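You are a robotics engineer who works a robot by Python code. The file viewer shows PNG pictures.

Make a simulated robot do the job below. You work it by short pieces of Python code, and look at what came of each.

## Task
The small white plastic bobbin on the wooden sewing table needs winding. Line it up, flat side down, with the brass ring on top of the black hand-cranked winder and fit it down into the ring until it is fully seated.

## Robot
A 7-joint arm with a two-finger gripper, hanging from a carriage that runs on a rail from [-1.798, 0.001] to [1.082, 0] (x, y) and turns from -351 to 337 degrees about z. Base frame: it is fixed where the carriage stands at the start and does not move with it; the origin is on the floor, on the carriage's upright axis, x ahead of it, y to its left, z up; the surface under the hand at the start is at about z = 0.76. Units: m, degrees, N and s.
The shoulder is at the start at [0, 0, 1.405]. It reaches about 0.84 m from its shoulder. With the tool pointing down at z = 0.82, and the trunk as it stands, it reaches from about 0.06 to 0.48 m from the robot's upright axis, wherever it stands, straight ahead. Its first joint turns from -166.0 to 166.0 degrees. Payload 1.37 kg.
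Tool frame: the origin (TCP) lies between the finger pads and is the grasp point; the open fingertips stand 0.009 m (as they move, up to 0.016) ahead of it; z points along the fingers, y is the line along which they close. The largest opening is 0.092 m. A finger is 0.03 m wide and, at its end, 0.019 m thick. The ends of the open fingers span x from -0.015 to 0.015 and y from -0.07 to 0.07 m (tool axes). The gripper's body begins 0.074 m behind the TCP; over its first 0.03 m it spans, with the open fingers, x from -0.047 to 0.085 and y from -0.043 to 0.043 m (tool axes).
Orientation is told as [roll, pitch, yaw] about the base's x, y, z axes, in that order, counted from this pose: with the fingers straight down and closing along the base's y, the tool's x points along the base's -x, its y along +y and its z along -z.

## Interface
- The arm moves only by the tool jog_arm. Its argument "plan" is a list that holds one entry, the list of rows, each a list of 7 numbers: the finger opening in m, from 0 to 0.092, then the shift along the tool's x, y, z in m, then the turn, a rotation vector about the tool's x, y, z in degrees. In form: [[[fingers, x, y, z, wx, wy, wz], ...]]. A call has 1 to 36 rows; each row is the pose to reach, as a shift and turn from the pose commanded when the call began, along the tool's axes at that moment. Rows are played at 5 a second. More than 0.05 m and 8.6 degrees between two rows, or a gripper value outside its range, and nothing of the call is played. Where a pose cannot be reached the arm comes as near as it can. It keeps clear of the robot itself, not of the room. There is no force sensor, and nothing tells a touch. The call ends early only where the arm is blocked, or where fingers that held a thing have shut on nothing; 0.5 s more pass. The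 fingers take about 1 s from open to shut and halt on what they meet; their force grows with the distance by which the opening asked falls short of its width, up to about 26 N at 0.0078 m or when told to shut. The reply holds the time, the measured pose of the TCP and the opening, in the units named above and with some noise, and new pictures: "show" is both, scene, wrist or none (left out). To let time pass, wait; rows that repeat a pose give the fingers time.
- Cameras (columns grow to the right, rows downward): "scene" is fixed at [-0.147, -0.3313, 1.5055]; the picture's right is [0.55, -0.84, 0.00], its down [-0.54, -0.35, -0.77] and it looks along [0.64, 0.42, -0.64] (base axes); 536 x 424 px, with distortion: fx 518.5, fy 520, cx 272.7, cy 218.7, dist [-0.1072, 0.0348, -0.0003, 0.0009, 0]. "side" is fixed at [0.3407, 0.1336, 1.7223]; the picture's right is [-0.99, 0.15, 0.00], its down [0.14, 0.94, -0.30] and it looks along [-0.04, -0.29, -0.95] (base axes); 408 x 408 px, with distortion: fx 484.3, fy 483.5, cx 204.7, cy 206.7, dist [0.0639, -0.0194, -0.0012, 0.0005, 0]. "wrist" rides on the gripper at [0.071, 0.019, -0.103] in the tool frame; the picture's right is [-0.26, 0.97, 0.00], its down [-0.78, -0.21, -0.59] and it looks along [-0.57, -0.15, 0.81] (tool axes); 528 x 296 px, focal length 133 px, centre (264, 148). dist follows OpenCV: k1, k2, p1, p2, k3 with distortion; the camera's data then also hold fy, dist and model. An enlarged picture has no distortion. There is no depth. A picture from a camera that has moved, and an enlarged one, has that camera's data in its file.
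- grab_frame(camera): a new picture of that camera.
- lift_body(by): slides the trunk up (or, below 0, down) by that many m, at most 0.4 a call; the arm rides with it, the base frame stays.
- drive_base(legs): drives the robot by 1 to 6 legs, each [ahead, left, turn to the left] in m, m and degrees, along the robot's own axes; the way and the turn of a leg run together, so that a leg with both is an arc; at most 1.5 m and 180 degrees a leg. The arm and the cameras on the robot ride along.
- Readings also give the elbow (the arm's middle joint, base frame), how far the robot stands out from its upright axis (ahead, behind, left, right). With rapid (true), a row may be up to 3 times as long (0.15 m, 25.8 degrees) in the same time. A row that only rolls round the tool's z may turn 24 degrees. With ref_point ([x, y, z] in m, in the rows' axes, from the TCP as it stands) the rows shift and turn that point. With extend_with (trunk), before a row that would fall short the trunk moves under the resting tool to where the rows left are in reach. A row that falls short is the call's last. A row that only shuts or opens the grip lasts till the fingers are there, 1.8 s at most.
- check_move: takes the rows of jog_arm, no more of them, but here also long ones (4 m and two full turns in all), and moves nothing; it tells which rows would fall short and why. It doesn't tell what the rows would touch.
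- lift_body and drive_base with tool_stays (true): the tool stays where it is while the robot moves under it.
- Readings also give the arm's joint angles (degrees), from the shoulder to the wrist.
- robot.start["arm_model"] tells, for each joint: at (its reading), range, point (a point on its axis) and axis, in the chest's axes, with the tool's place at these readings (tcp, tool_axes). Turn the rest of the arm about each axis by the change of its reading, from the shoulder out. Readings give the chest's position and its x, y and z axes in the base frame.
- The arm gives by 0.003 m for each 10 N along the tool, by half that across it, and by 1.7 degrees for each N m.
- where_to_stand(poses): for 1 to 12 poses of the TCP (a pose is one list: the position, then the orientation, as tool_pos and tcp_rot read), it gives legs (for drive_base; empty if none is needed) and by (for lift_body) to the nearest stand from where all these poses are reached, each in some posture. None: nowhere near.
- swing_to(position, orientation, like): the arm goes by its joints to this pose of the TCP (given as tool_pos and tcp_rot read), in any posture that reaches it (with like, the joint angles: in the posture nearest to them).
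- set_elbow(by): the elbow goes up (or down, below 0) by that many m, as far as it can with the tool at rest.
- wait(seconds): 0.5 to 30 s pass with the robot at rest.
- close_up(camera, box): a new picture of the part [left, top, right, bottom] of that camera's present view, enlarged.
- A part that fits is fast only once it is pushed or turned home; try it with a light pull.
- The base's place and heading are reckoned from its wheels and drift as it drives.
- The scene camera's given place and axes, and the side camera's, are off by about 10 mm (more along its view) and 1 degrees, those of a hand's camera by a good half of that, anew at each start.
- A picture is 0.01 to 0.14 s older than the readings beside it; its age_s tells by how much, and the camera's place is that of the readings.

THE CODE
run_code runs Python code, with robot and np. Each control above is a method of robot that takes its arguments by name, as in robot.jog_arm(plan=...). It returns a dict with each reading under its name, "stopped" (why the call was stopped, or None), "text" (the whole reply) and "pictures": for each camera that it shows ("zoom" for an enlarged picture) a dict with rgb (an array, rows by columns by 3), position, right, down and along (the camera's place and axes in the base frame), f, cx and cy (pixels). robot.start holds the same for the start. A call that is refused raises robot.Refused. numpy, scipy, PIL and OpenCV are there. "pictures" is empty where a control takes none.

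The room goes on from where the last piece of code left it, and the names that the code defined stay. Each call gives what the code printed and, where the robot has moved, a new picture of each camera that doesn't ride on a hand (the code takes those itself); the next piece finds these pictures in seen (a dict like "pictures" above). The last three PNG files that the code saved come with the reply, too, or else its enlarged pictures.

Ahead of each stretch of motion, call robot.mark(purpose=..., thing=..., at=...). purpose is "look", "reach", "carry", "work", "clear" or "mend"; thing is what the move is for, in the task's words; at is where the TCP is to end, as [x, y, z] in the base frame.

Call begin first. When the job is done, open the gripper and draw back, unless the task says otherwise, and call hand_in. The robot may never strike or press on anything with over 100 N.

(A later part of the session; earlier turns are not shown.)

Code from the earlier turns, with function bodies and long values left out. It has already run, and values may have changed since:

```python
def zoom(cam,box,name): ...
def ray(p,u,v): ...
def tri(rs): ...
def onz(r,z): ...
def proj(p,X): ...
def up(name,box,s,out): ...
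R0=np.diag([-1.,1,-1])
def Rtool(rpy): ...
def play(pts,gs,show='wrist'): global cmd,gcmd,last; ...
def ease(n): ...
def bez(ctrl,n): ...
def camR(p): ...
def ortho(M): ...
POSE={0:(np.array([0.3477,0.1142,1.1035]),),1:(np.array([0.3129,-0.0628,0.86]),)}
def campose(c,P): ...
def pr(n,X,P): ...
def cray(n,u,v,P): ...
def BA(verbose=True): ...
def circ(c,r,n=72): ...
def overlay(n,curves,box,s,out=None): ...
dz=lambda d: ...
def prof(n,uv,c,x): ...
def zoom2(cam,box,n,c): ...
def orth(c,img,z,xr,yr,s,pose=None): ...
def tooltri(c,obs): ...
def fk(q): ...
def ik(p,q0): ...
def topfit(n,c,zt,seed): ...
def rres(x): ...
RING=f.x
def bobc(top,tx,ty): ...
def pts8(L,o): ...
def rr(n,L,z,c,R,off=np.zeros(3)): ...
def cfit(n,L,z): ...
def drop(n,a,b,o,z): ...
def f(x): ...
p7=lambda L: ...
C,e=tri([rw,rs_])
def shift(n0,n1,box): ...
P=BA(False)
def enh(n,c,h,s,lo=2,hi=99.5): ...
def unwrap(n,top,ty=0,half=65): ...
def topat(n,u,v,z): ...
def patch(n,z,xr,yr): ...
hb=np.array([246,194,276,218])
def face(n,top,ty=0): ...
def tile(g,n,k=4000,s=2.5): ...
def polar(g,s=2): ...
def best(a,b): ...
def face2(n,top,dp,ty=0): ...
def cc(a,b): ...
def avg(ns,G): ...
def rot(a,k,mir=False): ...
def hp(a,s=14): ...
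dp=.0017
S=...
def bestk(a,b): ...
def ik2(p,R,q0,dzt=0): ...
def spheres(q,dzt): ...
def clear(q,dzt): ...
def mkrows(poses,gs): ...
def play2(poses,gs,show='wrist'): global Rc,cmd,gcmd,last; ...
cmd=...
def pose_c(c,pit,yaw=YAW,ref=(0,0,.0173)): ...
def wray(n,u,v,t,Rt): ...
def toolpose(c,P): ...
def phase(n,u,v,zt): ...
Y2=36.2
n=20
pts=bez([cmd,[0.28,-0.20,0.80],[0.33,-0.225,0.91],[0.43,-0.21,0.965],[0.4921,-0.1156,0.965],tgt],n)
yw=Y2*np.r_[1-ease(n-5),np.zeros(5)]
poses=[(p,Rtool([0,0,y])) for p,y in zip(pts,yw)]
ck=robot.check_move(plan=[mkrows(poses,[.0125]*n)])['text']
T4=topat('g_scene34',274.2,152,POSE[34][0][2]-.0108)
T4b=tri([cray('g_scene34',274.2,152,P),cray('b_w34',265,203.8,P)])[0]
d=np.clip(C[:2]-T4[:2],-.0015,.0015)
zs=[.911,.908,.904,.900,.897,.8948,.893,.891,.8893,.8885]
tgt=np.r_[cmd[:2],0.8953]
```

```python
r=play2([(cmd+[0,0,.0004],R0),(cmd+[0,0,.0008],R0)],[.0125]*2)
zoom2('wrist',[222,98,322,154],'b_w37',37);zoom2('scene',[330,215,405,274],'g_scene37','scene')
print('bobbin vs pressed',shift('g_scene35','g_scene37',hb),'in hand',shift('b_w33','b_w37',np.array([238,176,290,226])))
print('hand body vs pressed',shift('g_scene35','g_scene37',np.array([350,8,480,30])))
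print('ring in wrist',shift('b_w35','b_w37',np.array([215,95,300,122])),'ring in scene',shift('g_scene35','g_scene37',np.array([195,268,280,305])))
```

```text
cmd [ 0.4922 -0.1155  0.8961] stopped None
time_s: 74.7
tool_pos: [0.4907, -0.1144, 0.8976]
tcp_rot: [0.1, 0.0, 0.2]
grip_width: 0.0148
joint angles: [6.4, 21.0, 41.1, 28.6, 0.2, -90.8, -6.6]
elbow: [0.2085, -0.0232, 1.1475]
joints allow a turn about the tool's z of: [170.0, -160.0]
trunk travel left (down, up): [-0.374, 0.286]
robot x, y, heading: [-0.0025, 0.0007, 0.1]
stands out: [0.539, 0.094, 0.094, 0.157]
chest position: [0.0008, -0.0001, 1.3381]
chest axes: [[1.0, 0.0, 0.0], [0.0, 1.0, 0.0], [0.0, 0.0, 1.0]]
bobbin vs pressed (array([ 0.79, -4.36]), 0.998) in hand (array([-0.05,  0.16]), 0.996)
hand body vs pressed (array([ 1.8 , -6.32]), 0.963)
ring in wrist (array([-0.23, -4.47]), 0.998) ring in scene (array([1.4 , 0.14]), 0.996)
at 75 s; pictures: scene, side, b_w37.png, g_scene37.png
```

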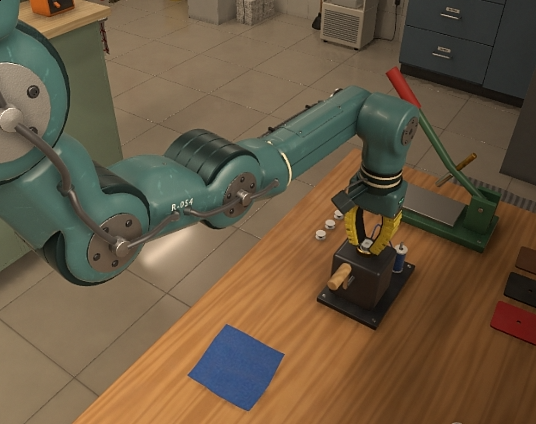

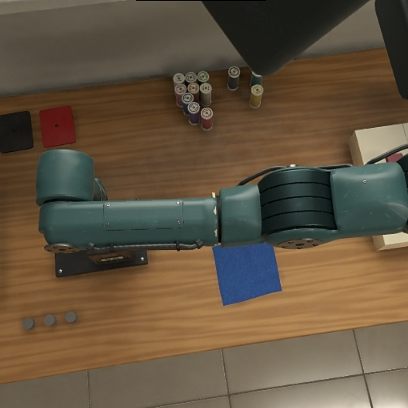

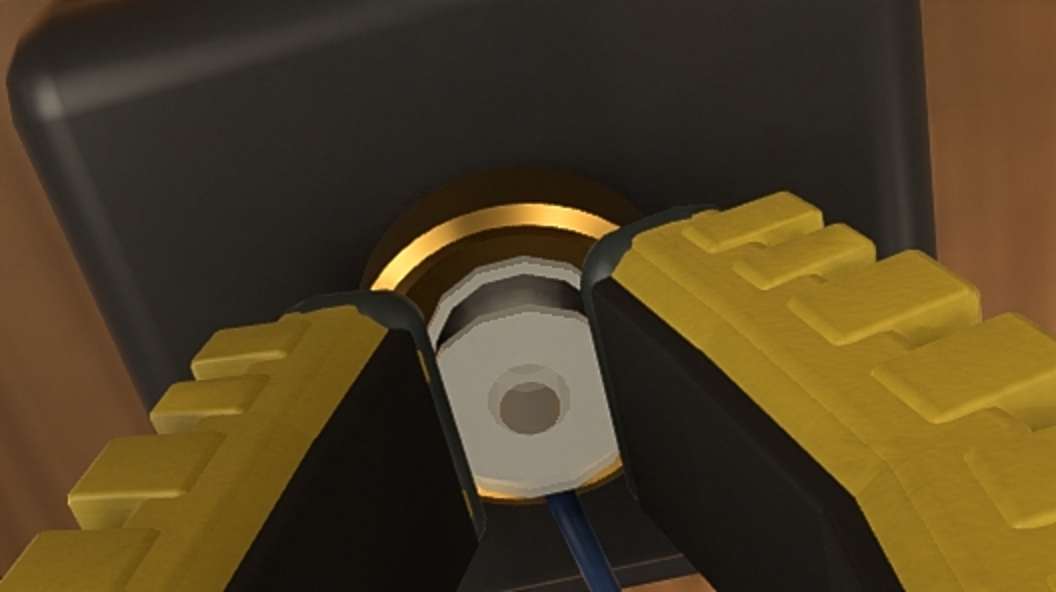

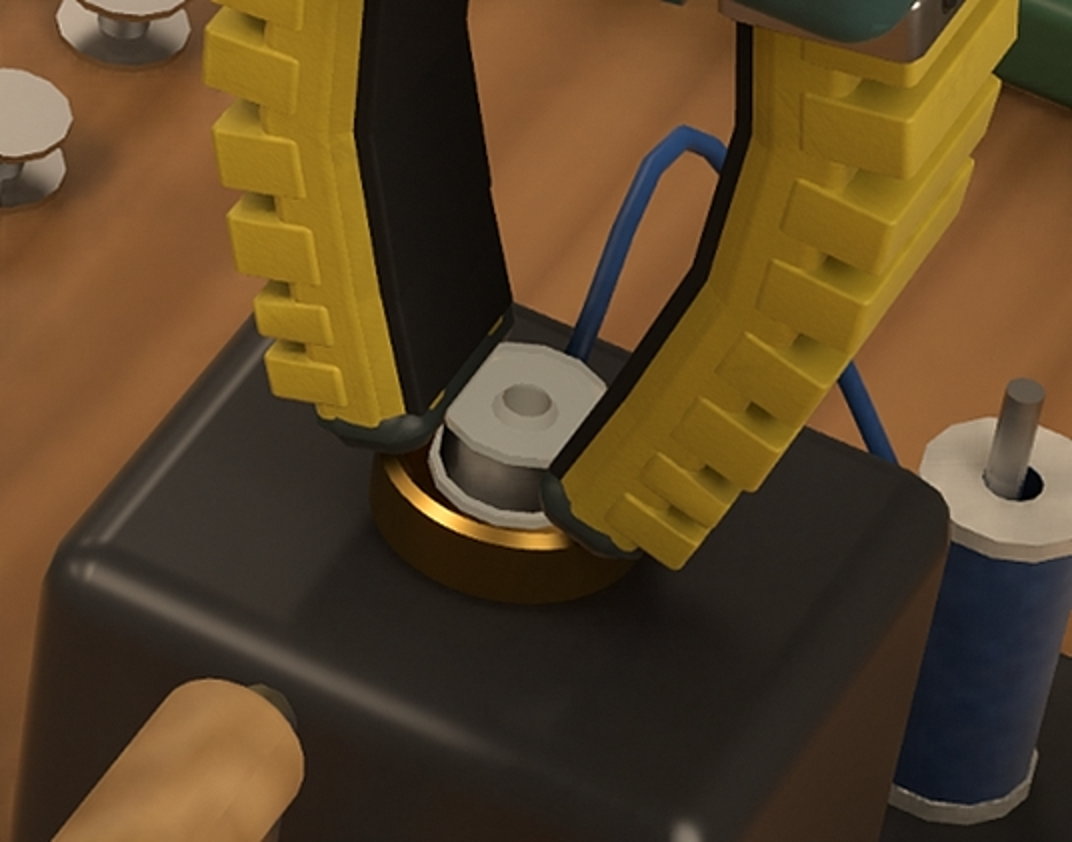

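```python
xy=cmd[:2]+[0,-.0003]
robot.mark(purpose='work',thing='white plastic bobbin',at=[float(xy[0]),float(xy[1]),0.894])
zs=[.898,.902,.907,.910,.910,.907,.902,.898,.895,.892,.889,.8865,.885]
r=play2([(np.r_[xy,z],R0) for z in zs],[.0125]*len(zs))
zoom2('wrist',[222,98,322,154],'b_w38',38);zoom2('scene',[330,215,405,274],'g_scene38','scene')
print('bobbin vs pressed',shift('g_scene35','g_scene38',hb),'vs 17',shift('g_scene17','g_scene38',hb),'in hand',shift('b_w33','b_w38',np.array([238,176,290,226])))
```

```text
cmd [ 0.4922 -0.1158  0.885 ] stopped None
time_s: 77.7
tool_pos: [0.4918, -0.1143, 0.8931]
tcp_rot: [0.0, 0.1, 0.3]
grip_width: 0.0169
joint angles: [6.3, 21.6, 40.2, 28.3, 0.1, -90.3, -6.6]
elbow: [0.2087, -0.0229, 1.1523]
joints allow a turn about the tool's z of: [170.0, -160.0]
trunk travel left (down, up): [-0.374, 0.286]
robot x, y, heading: [-0.0026, 0.0007, 0.1]
stands out: [0.539, 0.094, 0.094, 0.158]
chest position: [0.0004, 0.0, 1.3382]
chest axes: [[1.0, 0.0, -0.0004], [0.0, 1.0, 0.0001], [0.0004, -0.0001, 1.0]]
bobbin vs pressed (array([0.7, 0.4]), 0.998) vs 17 (array([-1.42, -1.18]), 0.997) in hand (array([0.46, 2.86]), 0.994)
at 78 s; pictures: scene, side, b_w38.png, g_scene38.png
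```

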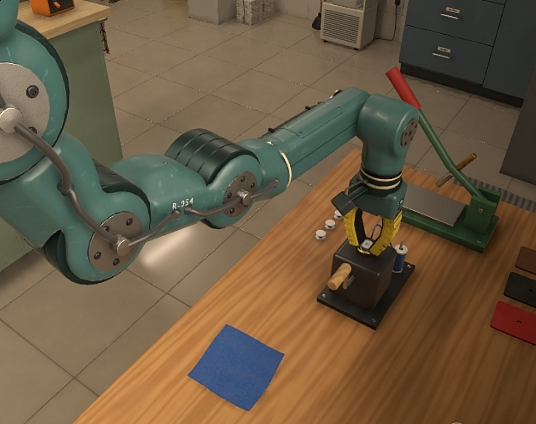

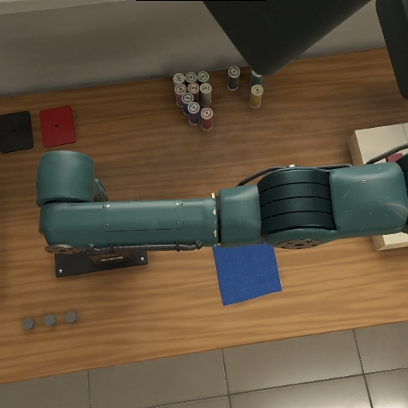

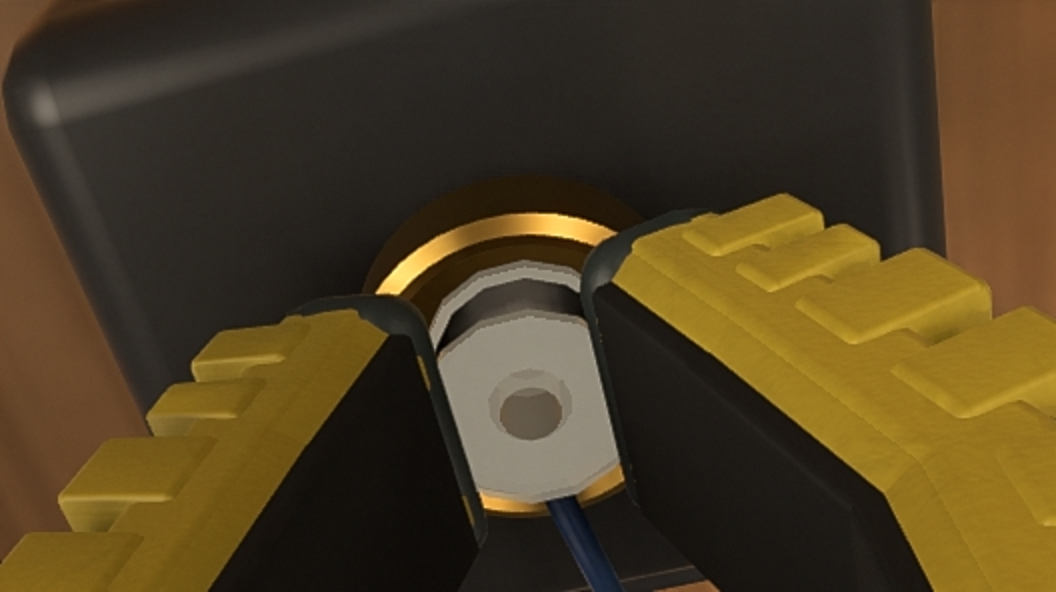

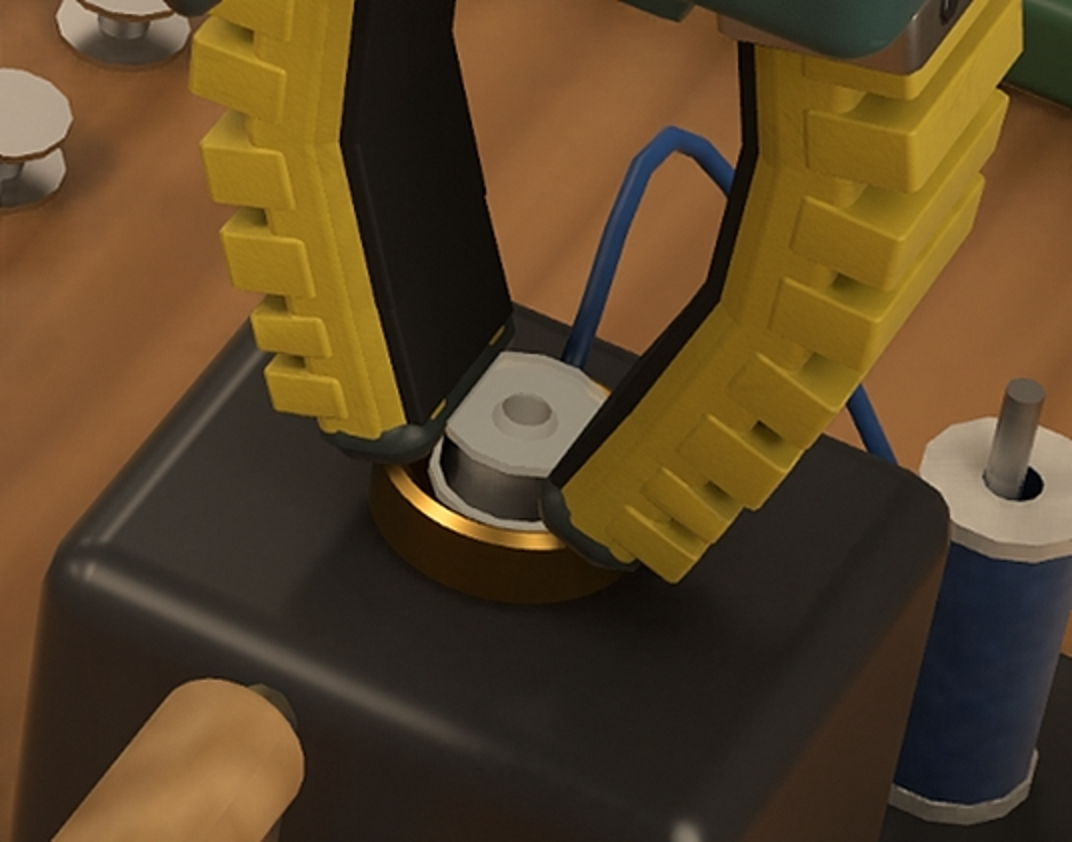

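```python
end=np.array([0.39,-0.05,1.0])
robot.mark(purpose='clear',thing='white plastic bobbin',at=end.tolist())
a=np.r_[xy,.8946]
pts=[np.r_[xy,z] for z in(.888,.892,.8946,.8946,.8946)]+list(bez([a,a+[0,0,.09],end],11))
gs=[.0125]*3+[.020,.027]+[.027,.027,.03,.04,.05,.06,.07,.08,.09,.092,.092]
poses=[(p,R0) for p in pts]
print(robot.check_move(plan=[mkrows(poses,gs)])['text'])
r=play2(poses,gs)
zoom2('scene',[330,215,405,274],'g_scene39','scene');zoom2('side',[70,195,138,263],'r_side39','side')
print('bobbin vs pressed',shift('g_scene38','g_scene39',hb))
```

```text
every row is in reach
cmd [ 0.39 -0.05  1.  ] stopped None
time_s: 82.2
tool_pos: [0.3894, -0.0485, 1.0009]
tcp_rot: [0.1, 0.0, 0.2]
grip_width: 0.0917
joint angles: [-1.6, -14.7, 71.4, 58.6, 0.2, -115.3, 1.5]
elbow: [0.1064, 0.0047, 1.1335]
joints allow a turn about the tool's z of: [170.0, -170.0]
trunk travel left (down, up): [-0.374, 0.286]
robot x, y, heading: [-0.0025, 0.0007, 0.1]
stands out: [0.437, 0.108, 0.094, 0.12]
chest position: [0.0008, -0.0001, 1.3381]
chest axes: [[1.0, 0.0, 0.0], [0.0, 1.0, 0.0], [0.0, 0.0, 1.0]]
bobbin vs pressed (array([-0.18,  0.41]), 0.988)
at 82 s; pictures: scene, side, g_scene39.png, r_side39.png
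```

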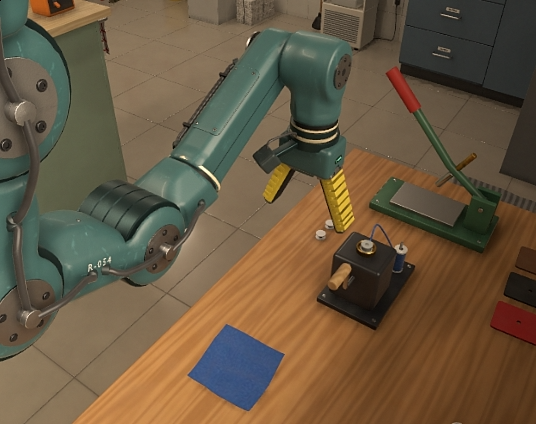

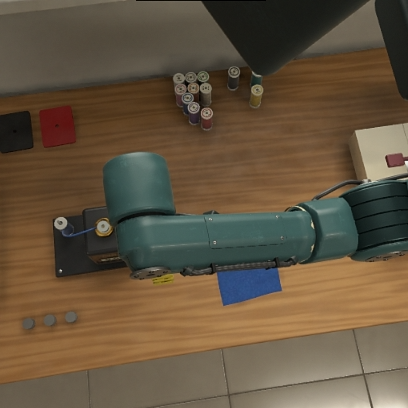

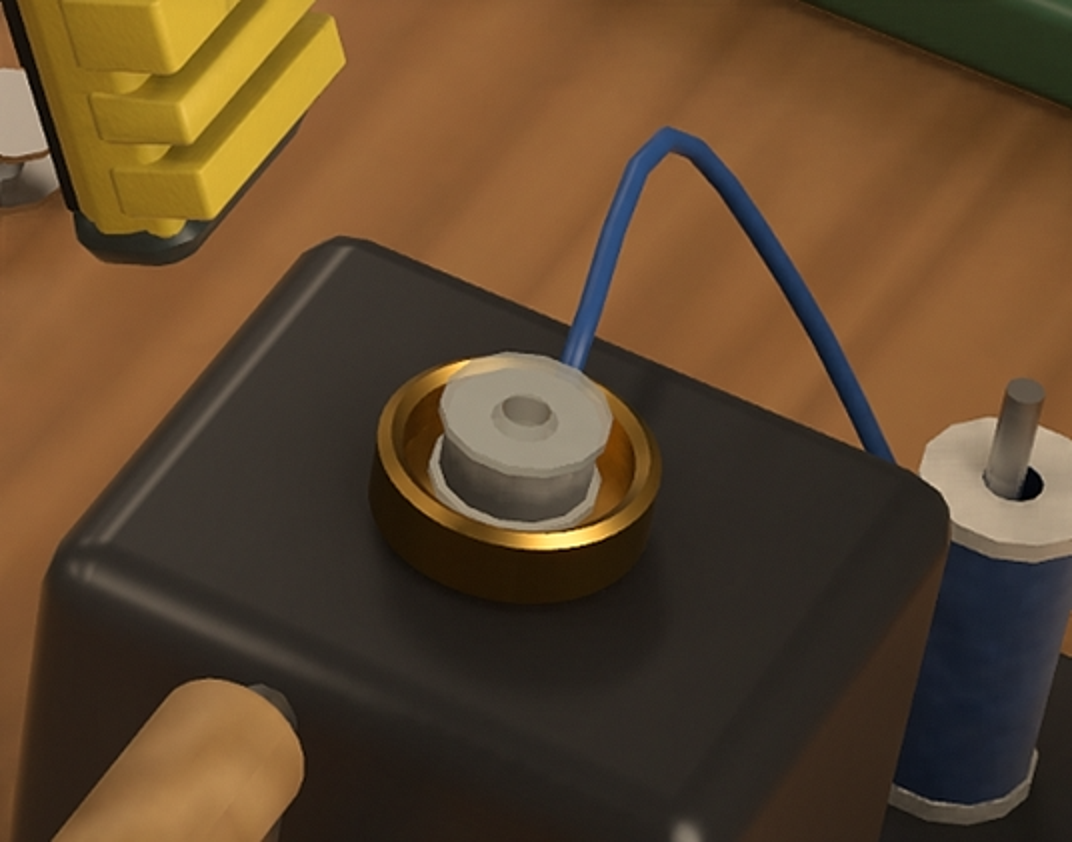

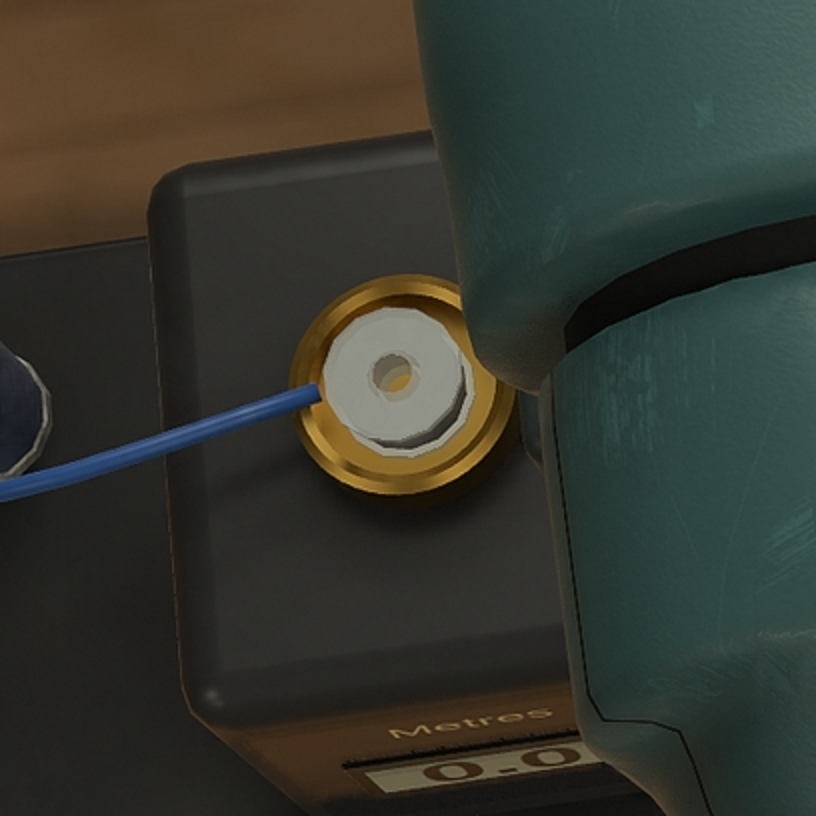

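```python
T,e=tri([cray('g_scene39',526.8/2,410/2,P),cray('r_side39',392.5/2,373.5/2,P)])
rs2=cfit('r_side',[(132+u/6,122+v/6) for u,v in((430,113),(108,420),(722,410),(400,715),(200,200),(640,205),(195,635),(630,625))],RING[2])
rs1=cfit('r_scene',pts8([(600,88),(720,845),(113,400),(1216,540),(300,712),(1000,790),(300,160)],(120,180)),RING[2])
C2,_=tri([rs1,rs2]);print('top rel. rim centre, mm',((T-C2)*1000).round(2),e)
print('face vs first',bestk(S['before'],face2('r_side39',T,dp)))
```

```text
r_side R 15.4 [ 0.08 -0.23 -0.09  0.04  0.38 -0.32 -0.18  0.33]
r_scene R 15.38 [ 0.21  0.07  0.03  0.09  0.15 -0.25 -0.29]
top rel. rim centre, mm [0.33 0.13 5.21] [np.float64(8.124928461148746e-05), np.float64(8.124928461138774e-05)]
face vs first (264, 0.79)
at 82 s; pictures: none, as the robot has not moved
```

Request:
hand_in()

```text
Handed in.
```

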